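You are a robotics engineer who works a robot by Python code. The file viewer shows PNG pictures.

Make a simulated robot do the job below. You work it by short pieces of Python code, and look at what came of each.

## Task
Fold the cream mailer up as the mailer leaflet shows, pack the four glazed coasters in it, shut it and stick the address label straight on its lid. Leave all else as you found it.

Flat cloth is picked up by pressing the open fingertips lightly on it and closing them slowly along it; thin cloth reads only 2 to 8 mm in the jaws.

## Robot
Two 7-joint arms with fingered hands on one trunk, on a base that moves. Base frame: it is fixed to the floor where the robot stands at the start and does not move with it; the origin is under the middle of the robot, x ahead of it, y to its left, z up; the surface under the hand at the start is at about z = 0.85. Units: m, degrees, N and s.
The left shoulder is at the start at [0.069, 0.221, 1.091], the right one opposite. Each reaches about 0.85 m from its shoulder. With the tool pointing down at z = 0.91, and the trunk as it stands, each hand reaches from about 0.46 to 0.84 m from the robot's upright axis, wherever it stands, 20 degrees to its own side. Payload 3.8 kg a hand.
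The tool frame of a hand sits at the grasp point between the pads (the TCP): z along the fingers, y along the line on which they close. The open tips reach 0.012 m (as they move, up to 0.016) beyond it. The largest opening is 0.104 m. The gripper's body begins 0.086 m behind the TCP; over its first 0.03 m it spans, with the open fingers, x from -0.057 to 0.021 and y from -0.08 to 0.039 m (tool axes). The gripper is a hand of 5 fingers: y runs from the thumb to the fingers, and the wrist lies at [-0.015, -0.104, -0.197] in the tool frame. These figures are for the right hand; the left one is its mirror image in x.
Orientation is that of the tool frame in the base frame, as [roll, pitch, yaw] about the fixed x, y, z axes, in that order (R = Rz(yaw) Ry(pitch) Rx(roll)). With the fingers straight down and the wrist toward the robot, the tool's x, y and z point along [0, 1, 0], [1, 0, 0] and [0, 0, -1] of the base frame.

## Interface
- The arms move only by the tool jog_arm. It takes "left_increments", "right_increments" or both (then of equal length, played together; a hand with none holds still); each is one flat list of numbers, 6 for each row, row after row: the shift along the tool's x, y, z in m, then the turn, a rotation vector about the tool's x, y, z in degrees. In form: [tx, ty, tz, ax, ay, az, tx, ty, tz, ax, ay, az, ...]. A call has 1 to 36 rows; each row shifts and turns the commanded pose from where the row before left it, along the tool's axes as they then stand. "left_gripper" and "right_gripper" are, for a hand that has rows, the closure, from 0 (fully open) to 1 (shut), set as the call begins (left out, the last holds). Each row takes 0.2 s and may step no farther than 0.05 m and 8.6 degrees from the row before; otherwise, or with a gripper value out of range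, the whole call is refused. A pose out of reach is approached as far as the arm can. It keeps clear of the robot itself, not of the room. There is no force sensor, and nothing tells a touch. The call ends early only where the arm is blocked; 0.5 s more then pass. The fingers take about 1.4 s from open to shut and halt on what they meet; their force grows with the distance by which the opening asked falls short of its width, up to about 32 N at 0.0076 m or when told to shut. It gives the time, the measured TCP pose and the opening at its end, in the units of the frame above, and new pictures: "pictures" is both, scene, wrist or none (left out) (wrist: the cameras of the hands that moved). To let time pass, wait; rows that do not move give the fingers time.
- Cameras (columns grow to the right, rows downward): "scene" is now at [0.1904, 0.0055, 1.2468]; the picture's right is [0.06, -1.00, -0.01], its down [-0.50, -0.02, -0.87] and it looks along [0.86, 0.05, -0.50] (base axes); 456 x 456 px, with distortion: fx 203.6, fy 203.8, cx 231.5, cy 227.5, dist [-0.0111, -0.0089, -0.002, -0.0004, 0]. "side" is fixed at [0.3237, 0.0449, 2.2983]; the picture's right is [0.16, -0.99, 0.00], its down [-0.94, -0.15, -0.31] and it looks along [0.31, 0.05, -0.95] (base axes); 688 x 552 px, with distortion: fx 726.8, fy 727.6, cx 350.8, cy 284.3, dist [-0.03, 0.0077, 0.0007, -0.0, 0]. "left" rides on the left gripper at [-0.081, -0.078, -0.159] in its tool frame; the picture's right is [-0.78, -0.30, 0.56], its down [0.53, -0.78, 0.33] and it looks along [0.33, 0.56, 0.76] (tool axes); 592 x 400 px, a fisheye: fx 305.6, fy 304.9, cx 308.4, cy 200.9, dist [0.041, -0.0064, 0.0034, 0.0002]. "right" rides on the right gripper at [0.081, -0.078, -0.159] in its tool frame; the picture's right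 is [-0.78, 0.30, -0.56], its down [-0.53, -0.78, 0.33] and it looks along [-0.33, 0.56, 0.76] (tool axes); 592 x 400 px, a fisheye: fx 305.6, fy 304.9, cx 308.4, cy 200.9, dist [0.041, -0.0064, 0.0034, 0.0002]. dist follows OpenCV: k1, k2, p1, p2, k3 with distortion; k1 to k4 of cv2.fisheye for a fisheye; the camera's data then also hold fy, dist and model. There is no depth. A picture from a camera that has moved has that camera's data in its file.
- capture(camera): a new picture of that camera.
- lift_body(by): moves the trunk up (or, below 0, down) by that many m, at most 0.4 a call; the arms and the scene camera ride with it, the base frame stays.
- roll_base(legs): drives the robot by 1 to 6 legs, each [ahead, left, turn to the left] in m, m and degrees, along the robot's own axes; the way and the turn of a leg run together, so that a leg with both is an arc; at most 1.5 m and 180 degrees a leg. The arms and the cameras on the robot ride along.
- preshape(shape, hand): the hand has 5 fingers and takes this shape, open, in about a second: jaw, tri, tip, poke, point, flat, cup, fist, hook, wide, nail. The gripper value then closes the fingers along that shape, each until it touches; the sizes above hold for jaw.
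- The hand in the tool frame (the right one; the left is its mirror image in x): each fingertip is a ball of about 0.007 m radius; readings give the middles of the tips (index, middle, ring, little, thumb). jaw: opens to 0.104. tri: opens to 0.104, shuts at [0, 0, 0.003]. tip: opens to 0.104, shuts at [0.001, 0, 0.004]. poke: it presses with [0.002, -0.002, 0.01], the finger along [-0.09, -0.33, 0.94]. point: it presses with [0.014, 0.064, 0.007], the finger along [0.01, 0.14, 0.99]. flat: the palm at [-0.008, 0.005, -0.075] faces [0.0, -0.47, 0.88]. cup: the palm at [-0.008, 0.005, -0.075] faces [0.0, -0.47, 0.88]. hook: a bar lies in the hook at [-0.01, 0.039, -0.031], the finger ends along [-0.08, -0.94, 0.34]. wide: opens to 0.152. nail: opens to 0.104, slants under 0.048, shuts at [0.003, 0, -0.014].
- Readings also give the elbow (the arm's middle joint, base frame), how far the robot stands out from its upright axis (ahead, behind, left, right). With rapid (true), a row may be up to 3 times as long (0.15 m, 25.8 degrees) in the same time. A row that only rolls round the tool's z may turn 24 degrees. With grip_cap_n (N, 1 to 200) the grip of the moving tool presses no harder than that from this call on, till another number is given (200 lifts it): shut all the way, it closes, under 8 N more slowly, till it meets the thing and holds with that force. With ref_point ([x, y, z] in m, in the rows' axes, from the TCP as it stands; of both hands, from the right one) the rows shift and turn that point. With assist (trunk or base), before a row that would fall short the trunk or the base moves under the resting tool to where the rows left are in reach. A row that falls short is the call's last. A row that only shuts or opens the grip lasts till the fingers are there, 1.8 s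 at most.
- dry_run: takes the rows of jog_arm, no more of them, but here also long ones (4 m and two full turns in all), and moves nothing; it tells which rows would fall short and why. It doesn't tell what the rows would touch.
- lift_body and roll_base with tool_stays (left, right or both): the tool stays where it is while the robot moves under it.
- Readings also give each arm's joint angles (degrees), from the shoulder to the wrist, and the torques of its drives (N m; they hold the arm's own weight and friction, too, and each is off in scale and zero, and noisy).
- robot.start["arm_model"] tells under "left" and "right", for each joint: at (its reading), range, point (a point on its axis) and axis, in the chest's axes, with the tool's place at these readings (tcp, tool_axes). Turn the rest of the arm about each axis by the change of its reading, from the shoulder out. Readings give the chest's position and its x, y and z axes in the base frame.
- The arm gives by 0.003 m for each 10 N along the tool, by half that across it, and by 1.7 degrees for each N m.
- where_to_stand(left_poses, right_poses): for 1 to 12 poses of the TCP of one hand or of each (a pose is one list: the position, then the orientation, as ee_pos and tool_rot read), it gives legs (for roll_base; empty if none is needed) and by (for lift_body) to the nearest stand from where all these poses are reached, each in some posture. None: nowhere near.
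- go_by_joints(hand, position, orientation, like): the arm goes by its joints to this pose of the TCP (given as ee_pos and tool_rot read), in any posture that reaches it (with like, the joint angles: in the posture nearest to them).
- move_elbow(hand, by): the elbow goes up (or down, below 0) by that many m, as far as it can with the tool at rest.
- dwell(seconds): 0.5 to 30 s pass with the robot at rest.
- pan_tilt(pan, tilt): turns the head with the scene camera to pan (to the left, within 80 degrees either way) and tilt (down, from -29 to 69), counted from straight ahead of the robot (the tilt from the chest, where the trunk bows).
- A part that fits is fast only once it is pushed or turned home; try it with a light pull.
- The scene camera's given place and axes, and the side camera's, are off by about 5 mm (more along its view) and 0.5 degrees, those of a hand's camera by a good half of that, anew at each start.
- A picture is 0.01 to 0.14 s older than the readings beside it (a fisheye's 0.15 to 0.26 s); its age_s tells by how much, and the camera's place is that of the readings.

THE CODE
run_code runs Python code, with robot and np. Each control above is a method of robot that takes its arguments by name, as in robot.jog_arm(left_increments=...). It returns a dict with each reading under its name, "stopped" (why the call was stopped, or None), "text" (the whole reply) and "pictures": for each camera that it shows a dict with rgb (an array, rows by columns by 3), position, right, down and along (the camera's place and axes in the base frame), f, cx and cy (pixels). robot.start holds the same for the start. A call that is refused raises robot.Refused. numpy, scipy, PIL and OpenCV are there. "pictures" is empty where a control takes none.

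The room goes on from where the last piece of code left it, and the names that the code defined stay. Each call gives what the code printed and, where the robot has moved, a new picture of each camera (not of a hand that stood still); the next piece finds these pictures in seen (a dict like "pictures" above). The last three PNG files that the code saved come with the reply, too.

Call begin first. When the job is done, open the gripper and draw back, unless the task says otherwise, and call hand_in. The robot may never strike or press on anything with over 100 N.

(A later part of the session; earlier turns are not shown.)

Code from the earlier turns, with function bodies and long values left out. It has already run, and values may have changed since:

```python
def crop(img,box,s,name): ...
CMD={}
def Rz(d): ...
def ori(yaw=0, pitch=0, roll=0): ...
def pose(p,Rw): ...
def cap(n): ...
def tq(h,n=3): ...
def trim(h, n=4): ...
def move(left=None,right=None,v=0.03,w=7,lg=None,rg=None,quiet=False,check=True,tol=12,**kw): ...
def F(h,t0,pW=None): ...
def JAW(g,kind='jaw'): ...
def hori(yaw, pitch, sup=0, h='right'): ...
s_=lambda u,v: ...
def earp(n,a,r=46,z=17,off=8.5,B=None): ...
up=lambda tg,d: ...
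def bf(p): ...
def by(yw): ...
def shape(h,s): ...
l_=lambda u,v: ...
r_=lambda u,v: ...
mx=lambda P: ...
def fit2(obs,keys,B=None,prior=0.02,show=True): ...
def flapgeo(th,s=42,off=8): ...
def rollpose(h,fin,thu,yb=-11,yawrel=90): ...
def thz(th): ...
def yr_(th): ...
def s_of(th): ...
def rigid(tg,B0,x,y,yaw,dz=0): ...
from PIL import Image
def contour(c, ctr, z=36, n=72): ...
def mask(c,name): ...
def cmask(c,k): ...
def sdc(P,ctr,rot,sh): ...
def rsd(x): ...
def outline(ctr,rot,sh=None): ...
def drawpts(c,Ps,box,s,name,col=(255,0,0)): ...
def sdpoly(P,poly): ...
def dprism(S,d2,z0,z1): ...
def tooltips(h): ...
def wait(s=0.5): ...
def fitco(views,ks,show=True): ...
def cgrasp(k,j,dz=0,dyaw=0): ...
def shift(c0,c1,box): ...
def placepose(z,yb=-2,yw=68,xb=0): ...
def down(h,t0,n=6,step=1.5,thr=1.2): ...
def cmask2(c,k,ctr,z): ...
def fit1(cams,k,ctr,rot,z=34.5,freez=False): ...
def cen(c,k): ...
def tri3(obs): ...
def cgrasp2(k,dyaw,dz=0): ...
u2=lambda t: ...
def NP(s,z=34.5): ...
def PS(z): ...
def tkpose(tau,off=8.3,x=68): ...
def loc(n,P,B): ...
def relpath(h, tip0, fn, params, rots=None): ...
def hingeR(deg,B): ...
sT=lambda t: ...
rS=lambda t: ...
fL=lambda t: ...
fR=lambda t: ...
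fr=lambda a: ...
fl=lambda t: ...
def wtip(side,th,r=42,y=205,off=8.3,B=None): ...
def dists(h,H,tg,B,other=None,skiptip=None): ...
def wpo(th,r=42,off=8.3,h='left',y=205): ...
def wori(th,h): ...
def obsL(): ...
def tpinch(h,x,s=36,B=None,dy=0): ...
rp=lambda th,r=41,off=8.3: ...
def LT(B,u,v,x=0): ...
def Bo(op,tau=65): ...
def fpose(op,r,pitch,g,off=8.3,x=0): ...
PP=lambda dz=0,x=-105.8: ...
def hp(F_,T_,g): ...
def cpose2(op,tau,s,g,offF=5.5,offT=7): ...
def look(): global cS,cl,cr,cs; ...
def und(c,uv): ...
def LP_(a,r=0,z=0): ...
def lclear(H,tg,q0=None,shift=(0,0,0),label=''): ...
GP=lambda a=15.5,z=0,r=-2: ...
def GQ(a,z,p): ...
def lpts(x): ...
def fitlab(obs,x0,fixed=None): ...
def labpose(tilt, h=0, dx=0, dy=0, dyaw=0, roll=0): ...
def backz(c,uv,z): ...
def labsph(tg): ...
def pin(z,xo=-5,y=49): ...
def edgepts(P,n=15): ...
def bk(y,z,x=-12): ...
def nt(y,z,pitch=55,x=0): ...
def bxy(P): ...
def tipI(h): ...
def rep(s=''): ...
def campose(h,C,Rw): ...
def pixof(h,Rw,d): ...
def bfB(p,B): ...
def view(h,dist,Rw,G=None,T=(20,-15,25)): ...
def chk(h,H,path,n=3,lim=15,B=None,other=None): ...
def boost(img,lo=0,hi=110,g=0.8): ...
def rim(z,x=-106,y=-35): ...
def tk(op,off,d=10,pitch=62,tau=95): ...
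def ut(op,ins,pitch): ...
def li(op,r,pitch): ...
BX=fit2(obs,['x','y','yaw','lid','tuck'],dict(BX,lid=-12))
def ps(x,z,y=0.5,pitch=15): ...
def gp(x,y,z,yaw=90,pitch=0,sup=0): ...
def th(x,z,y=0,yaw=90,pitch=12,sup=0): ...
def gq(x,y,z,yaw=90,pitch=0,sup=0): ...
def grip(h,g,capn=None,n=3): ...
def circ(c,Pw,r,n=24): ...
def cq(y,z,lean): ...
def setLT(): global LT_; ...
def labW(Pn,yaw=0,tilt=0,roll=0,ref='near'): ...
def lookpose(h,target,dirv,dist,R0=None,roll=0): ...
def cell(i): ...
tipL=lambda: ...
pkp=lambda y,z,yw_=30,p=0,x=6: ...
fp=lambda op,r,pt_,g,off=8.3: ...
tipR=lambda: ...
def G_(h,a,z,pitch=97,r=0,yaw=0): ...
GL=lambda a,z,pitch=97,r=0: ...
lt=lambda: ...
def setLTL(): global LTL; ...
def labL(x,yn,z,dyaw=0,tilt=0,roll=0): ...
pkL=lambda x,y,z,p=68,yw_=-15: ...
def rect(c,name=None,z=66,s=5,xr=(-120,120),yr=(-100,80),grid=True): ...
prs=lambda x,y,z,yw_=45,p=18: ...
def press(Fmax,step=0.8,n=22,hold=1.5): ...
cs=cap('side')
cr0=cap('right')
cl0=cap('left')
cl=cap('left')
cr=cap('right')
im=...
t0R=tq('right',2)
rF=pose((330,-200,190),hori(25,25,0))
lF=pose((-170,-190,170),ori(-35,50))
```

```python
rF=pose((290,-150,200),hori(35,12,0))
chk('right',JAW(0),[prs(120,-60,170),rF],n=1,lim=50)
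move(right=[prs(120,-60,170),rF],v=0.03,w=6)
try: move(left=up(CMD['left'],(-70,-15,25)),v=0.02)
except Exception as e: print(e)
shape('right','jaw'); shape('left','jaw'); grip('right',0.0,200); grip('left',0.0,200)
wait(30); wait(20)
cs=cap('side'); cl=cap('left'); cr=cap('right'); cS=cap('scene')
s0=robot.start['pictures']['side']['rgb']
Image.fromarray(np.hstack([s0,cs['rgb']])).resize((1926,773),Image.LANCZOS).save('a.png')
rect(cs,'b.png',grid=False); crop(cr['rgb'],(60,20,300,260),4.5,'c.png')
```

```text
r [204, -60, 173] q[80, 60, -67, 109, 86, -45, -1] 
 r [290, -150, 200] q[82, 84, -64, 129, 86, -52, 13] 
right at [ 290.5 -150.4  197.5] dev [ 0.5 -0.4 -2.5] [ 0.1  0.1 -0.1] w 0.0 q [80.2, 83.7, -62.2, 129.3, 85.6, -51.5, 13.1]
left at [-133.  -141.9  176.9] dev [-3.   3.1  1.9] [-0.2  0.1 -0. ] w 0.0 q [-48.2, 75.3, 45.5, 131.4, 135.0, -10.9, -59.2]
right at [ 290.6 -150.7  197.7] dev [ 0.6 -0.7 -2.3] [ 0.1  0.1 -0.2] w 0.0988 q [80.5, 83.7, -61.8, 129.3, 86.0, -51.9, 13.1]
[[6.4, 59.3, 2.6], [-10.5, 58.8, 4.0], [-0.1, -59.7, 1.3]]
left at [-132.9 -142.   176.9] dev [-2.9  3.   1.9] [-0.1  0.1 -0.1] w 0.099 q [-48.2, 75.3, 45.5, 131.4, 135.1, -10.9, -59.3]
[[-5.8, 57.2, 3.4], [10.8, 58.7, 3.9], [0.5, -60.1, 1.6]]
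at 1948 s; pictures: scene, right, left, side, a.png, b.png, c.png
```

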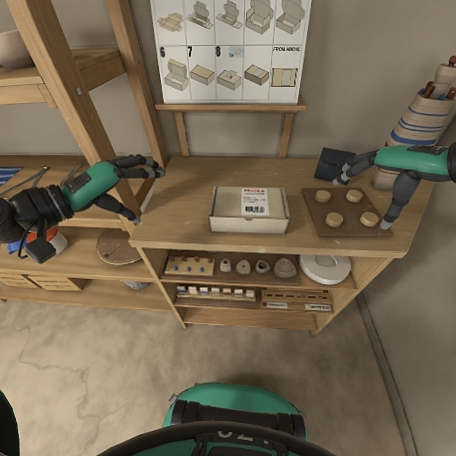

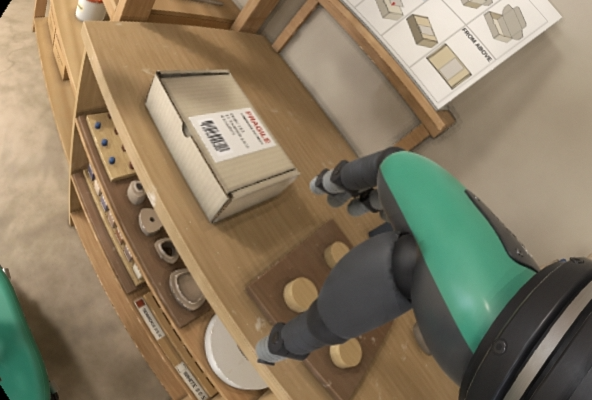

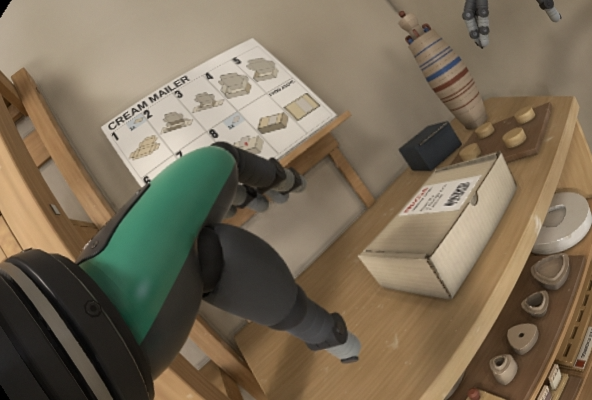

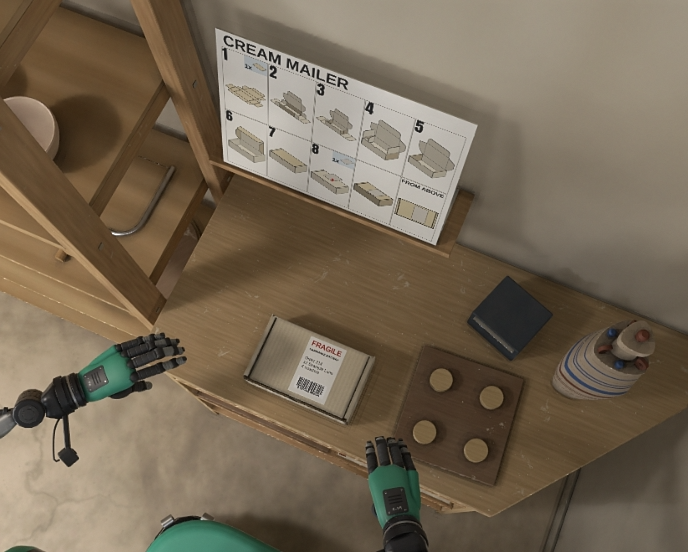

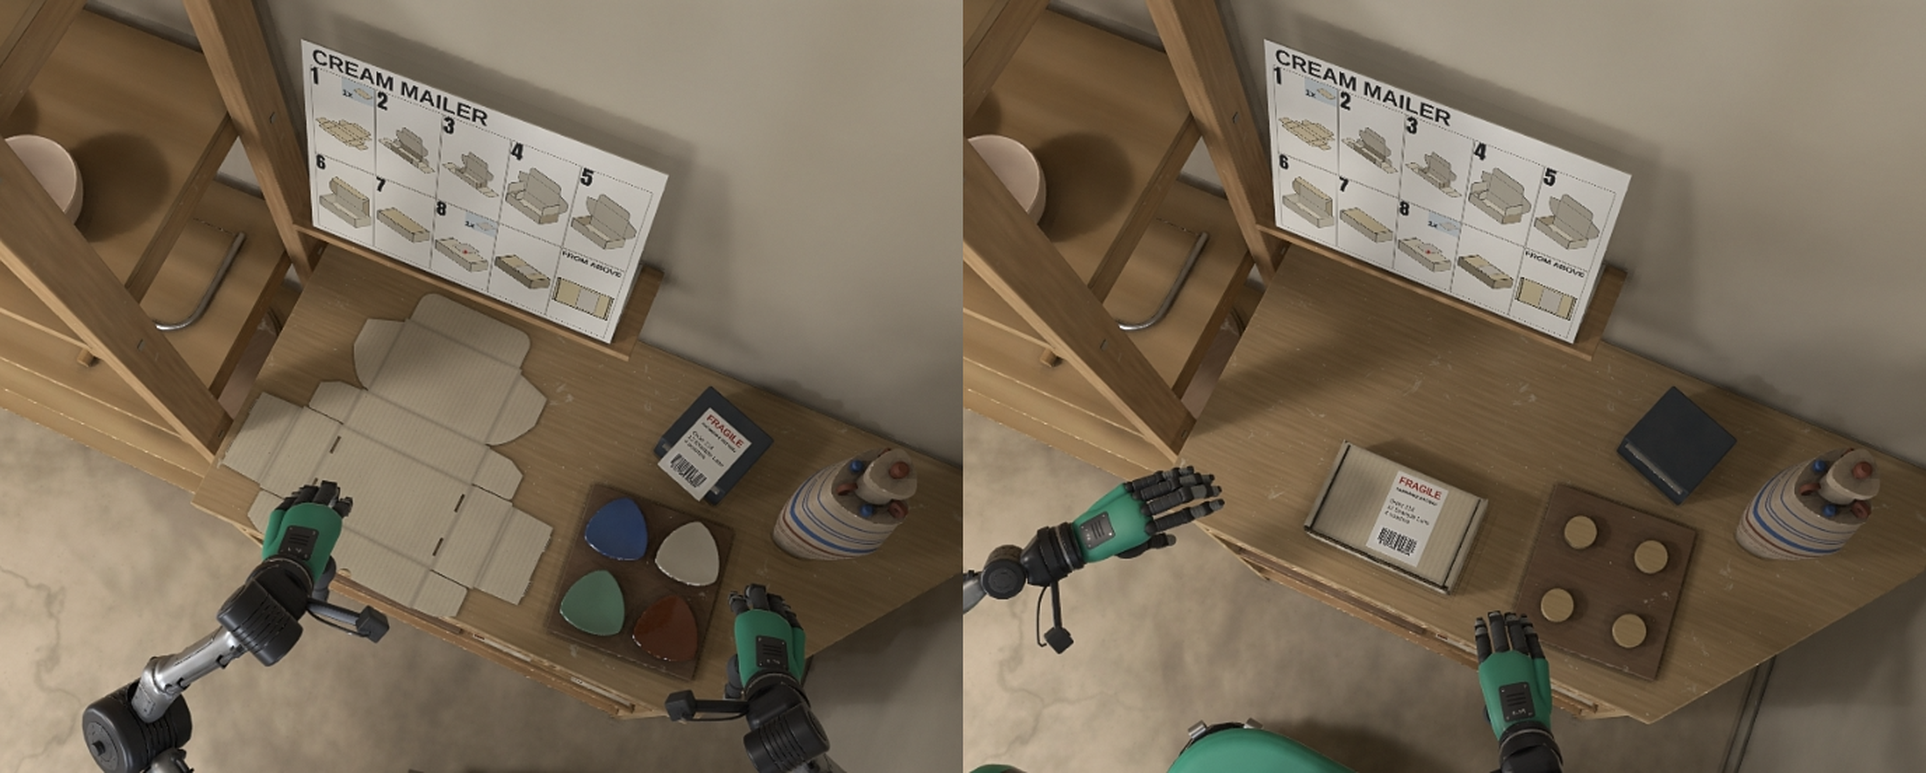

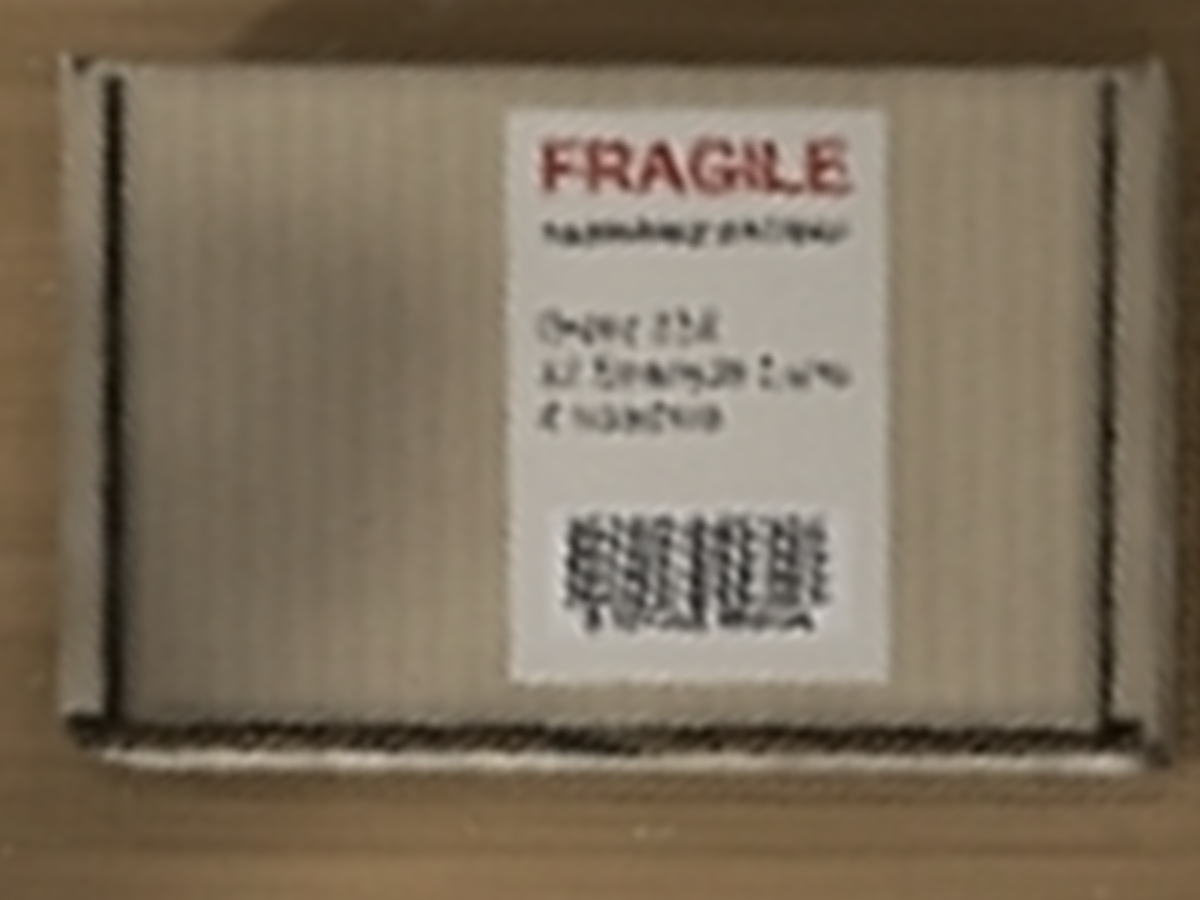

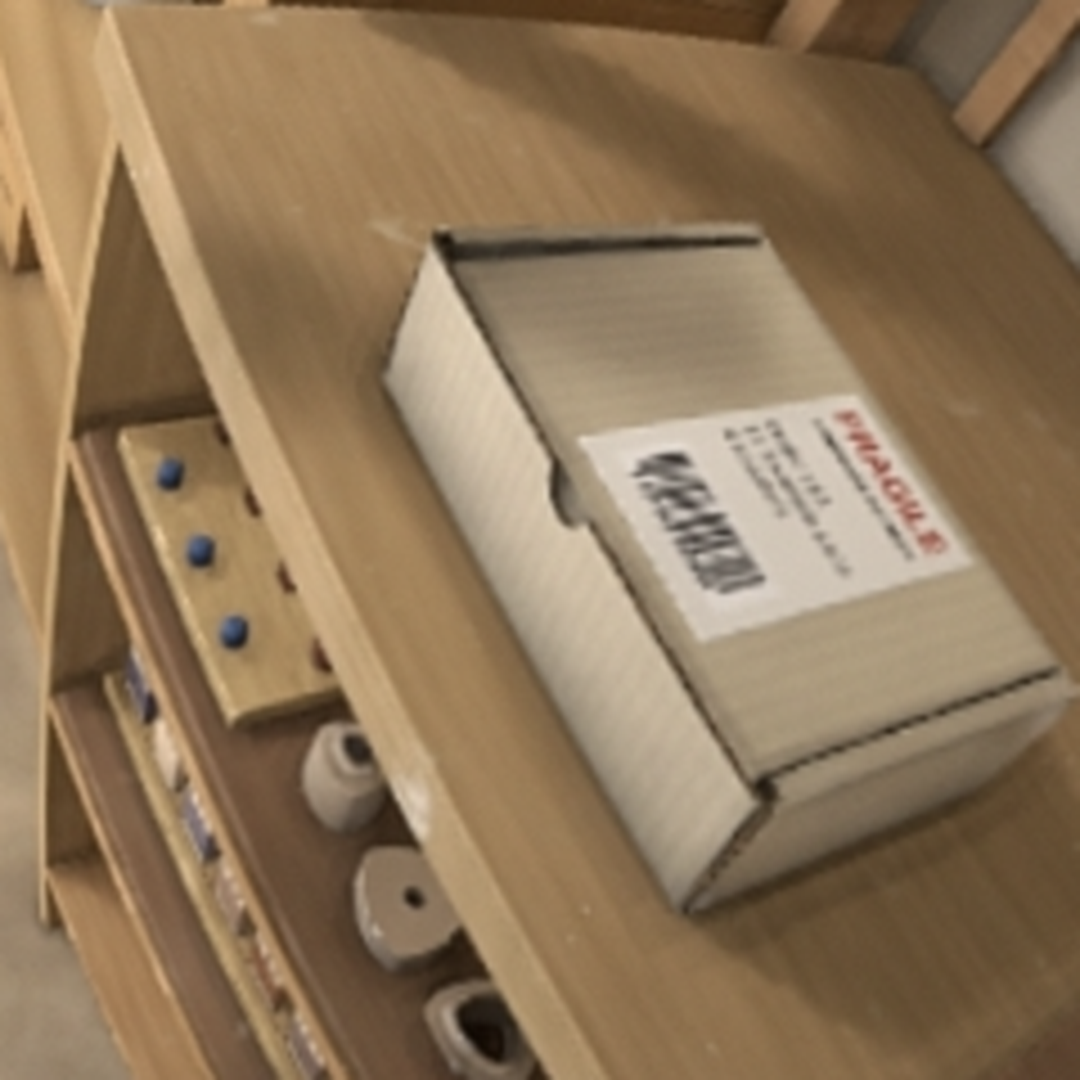

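Request:
hand_in()

```text
Handed in.
```

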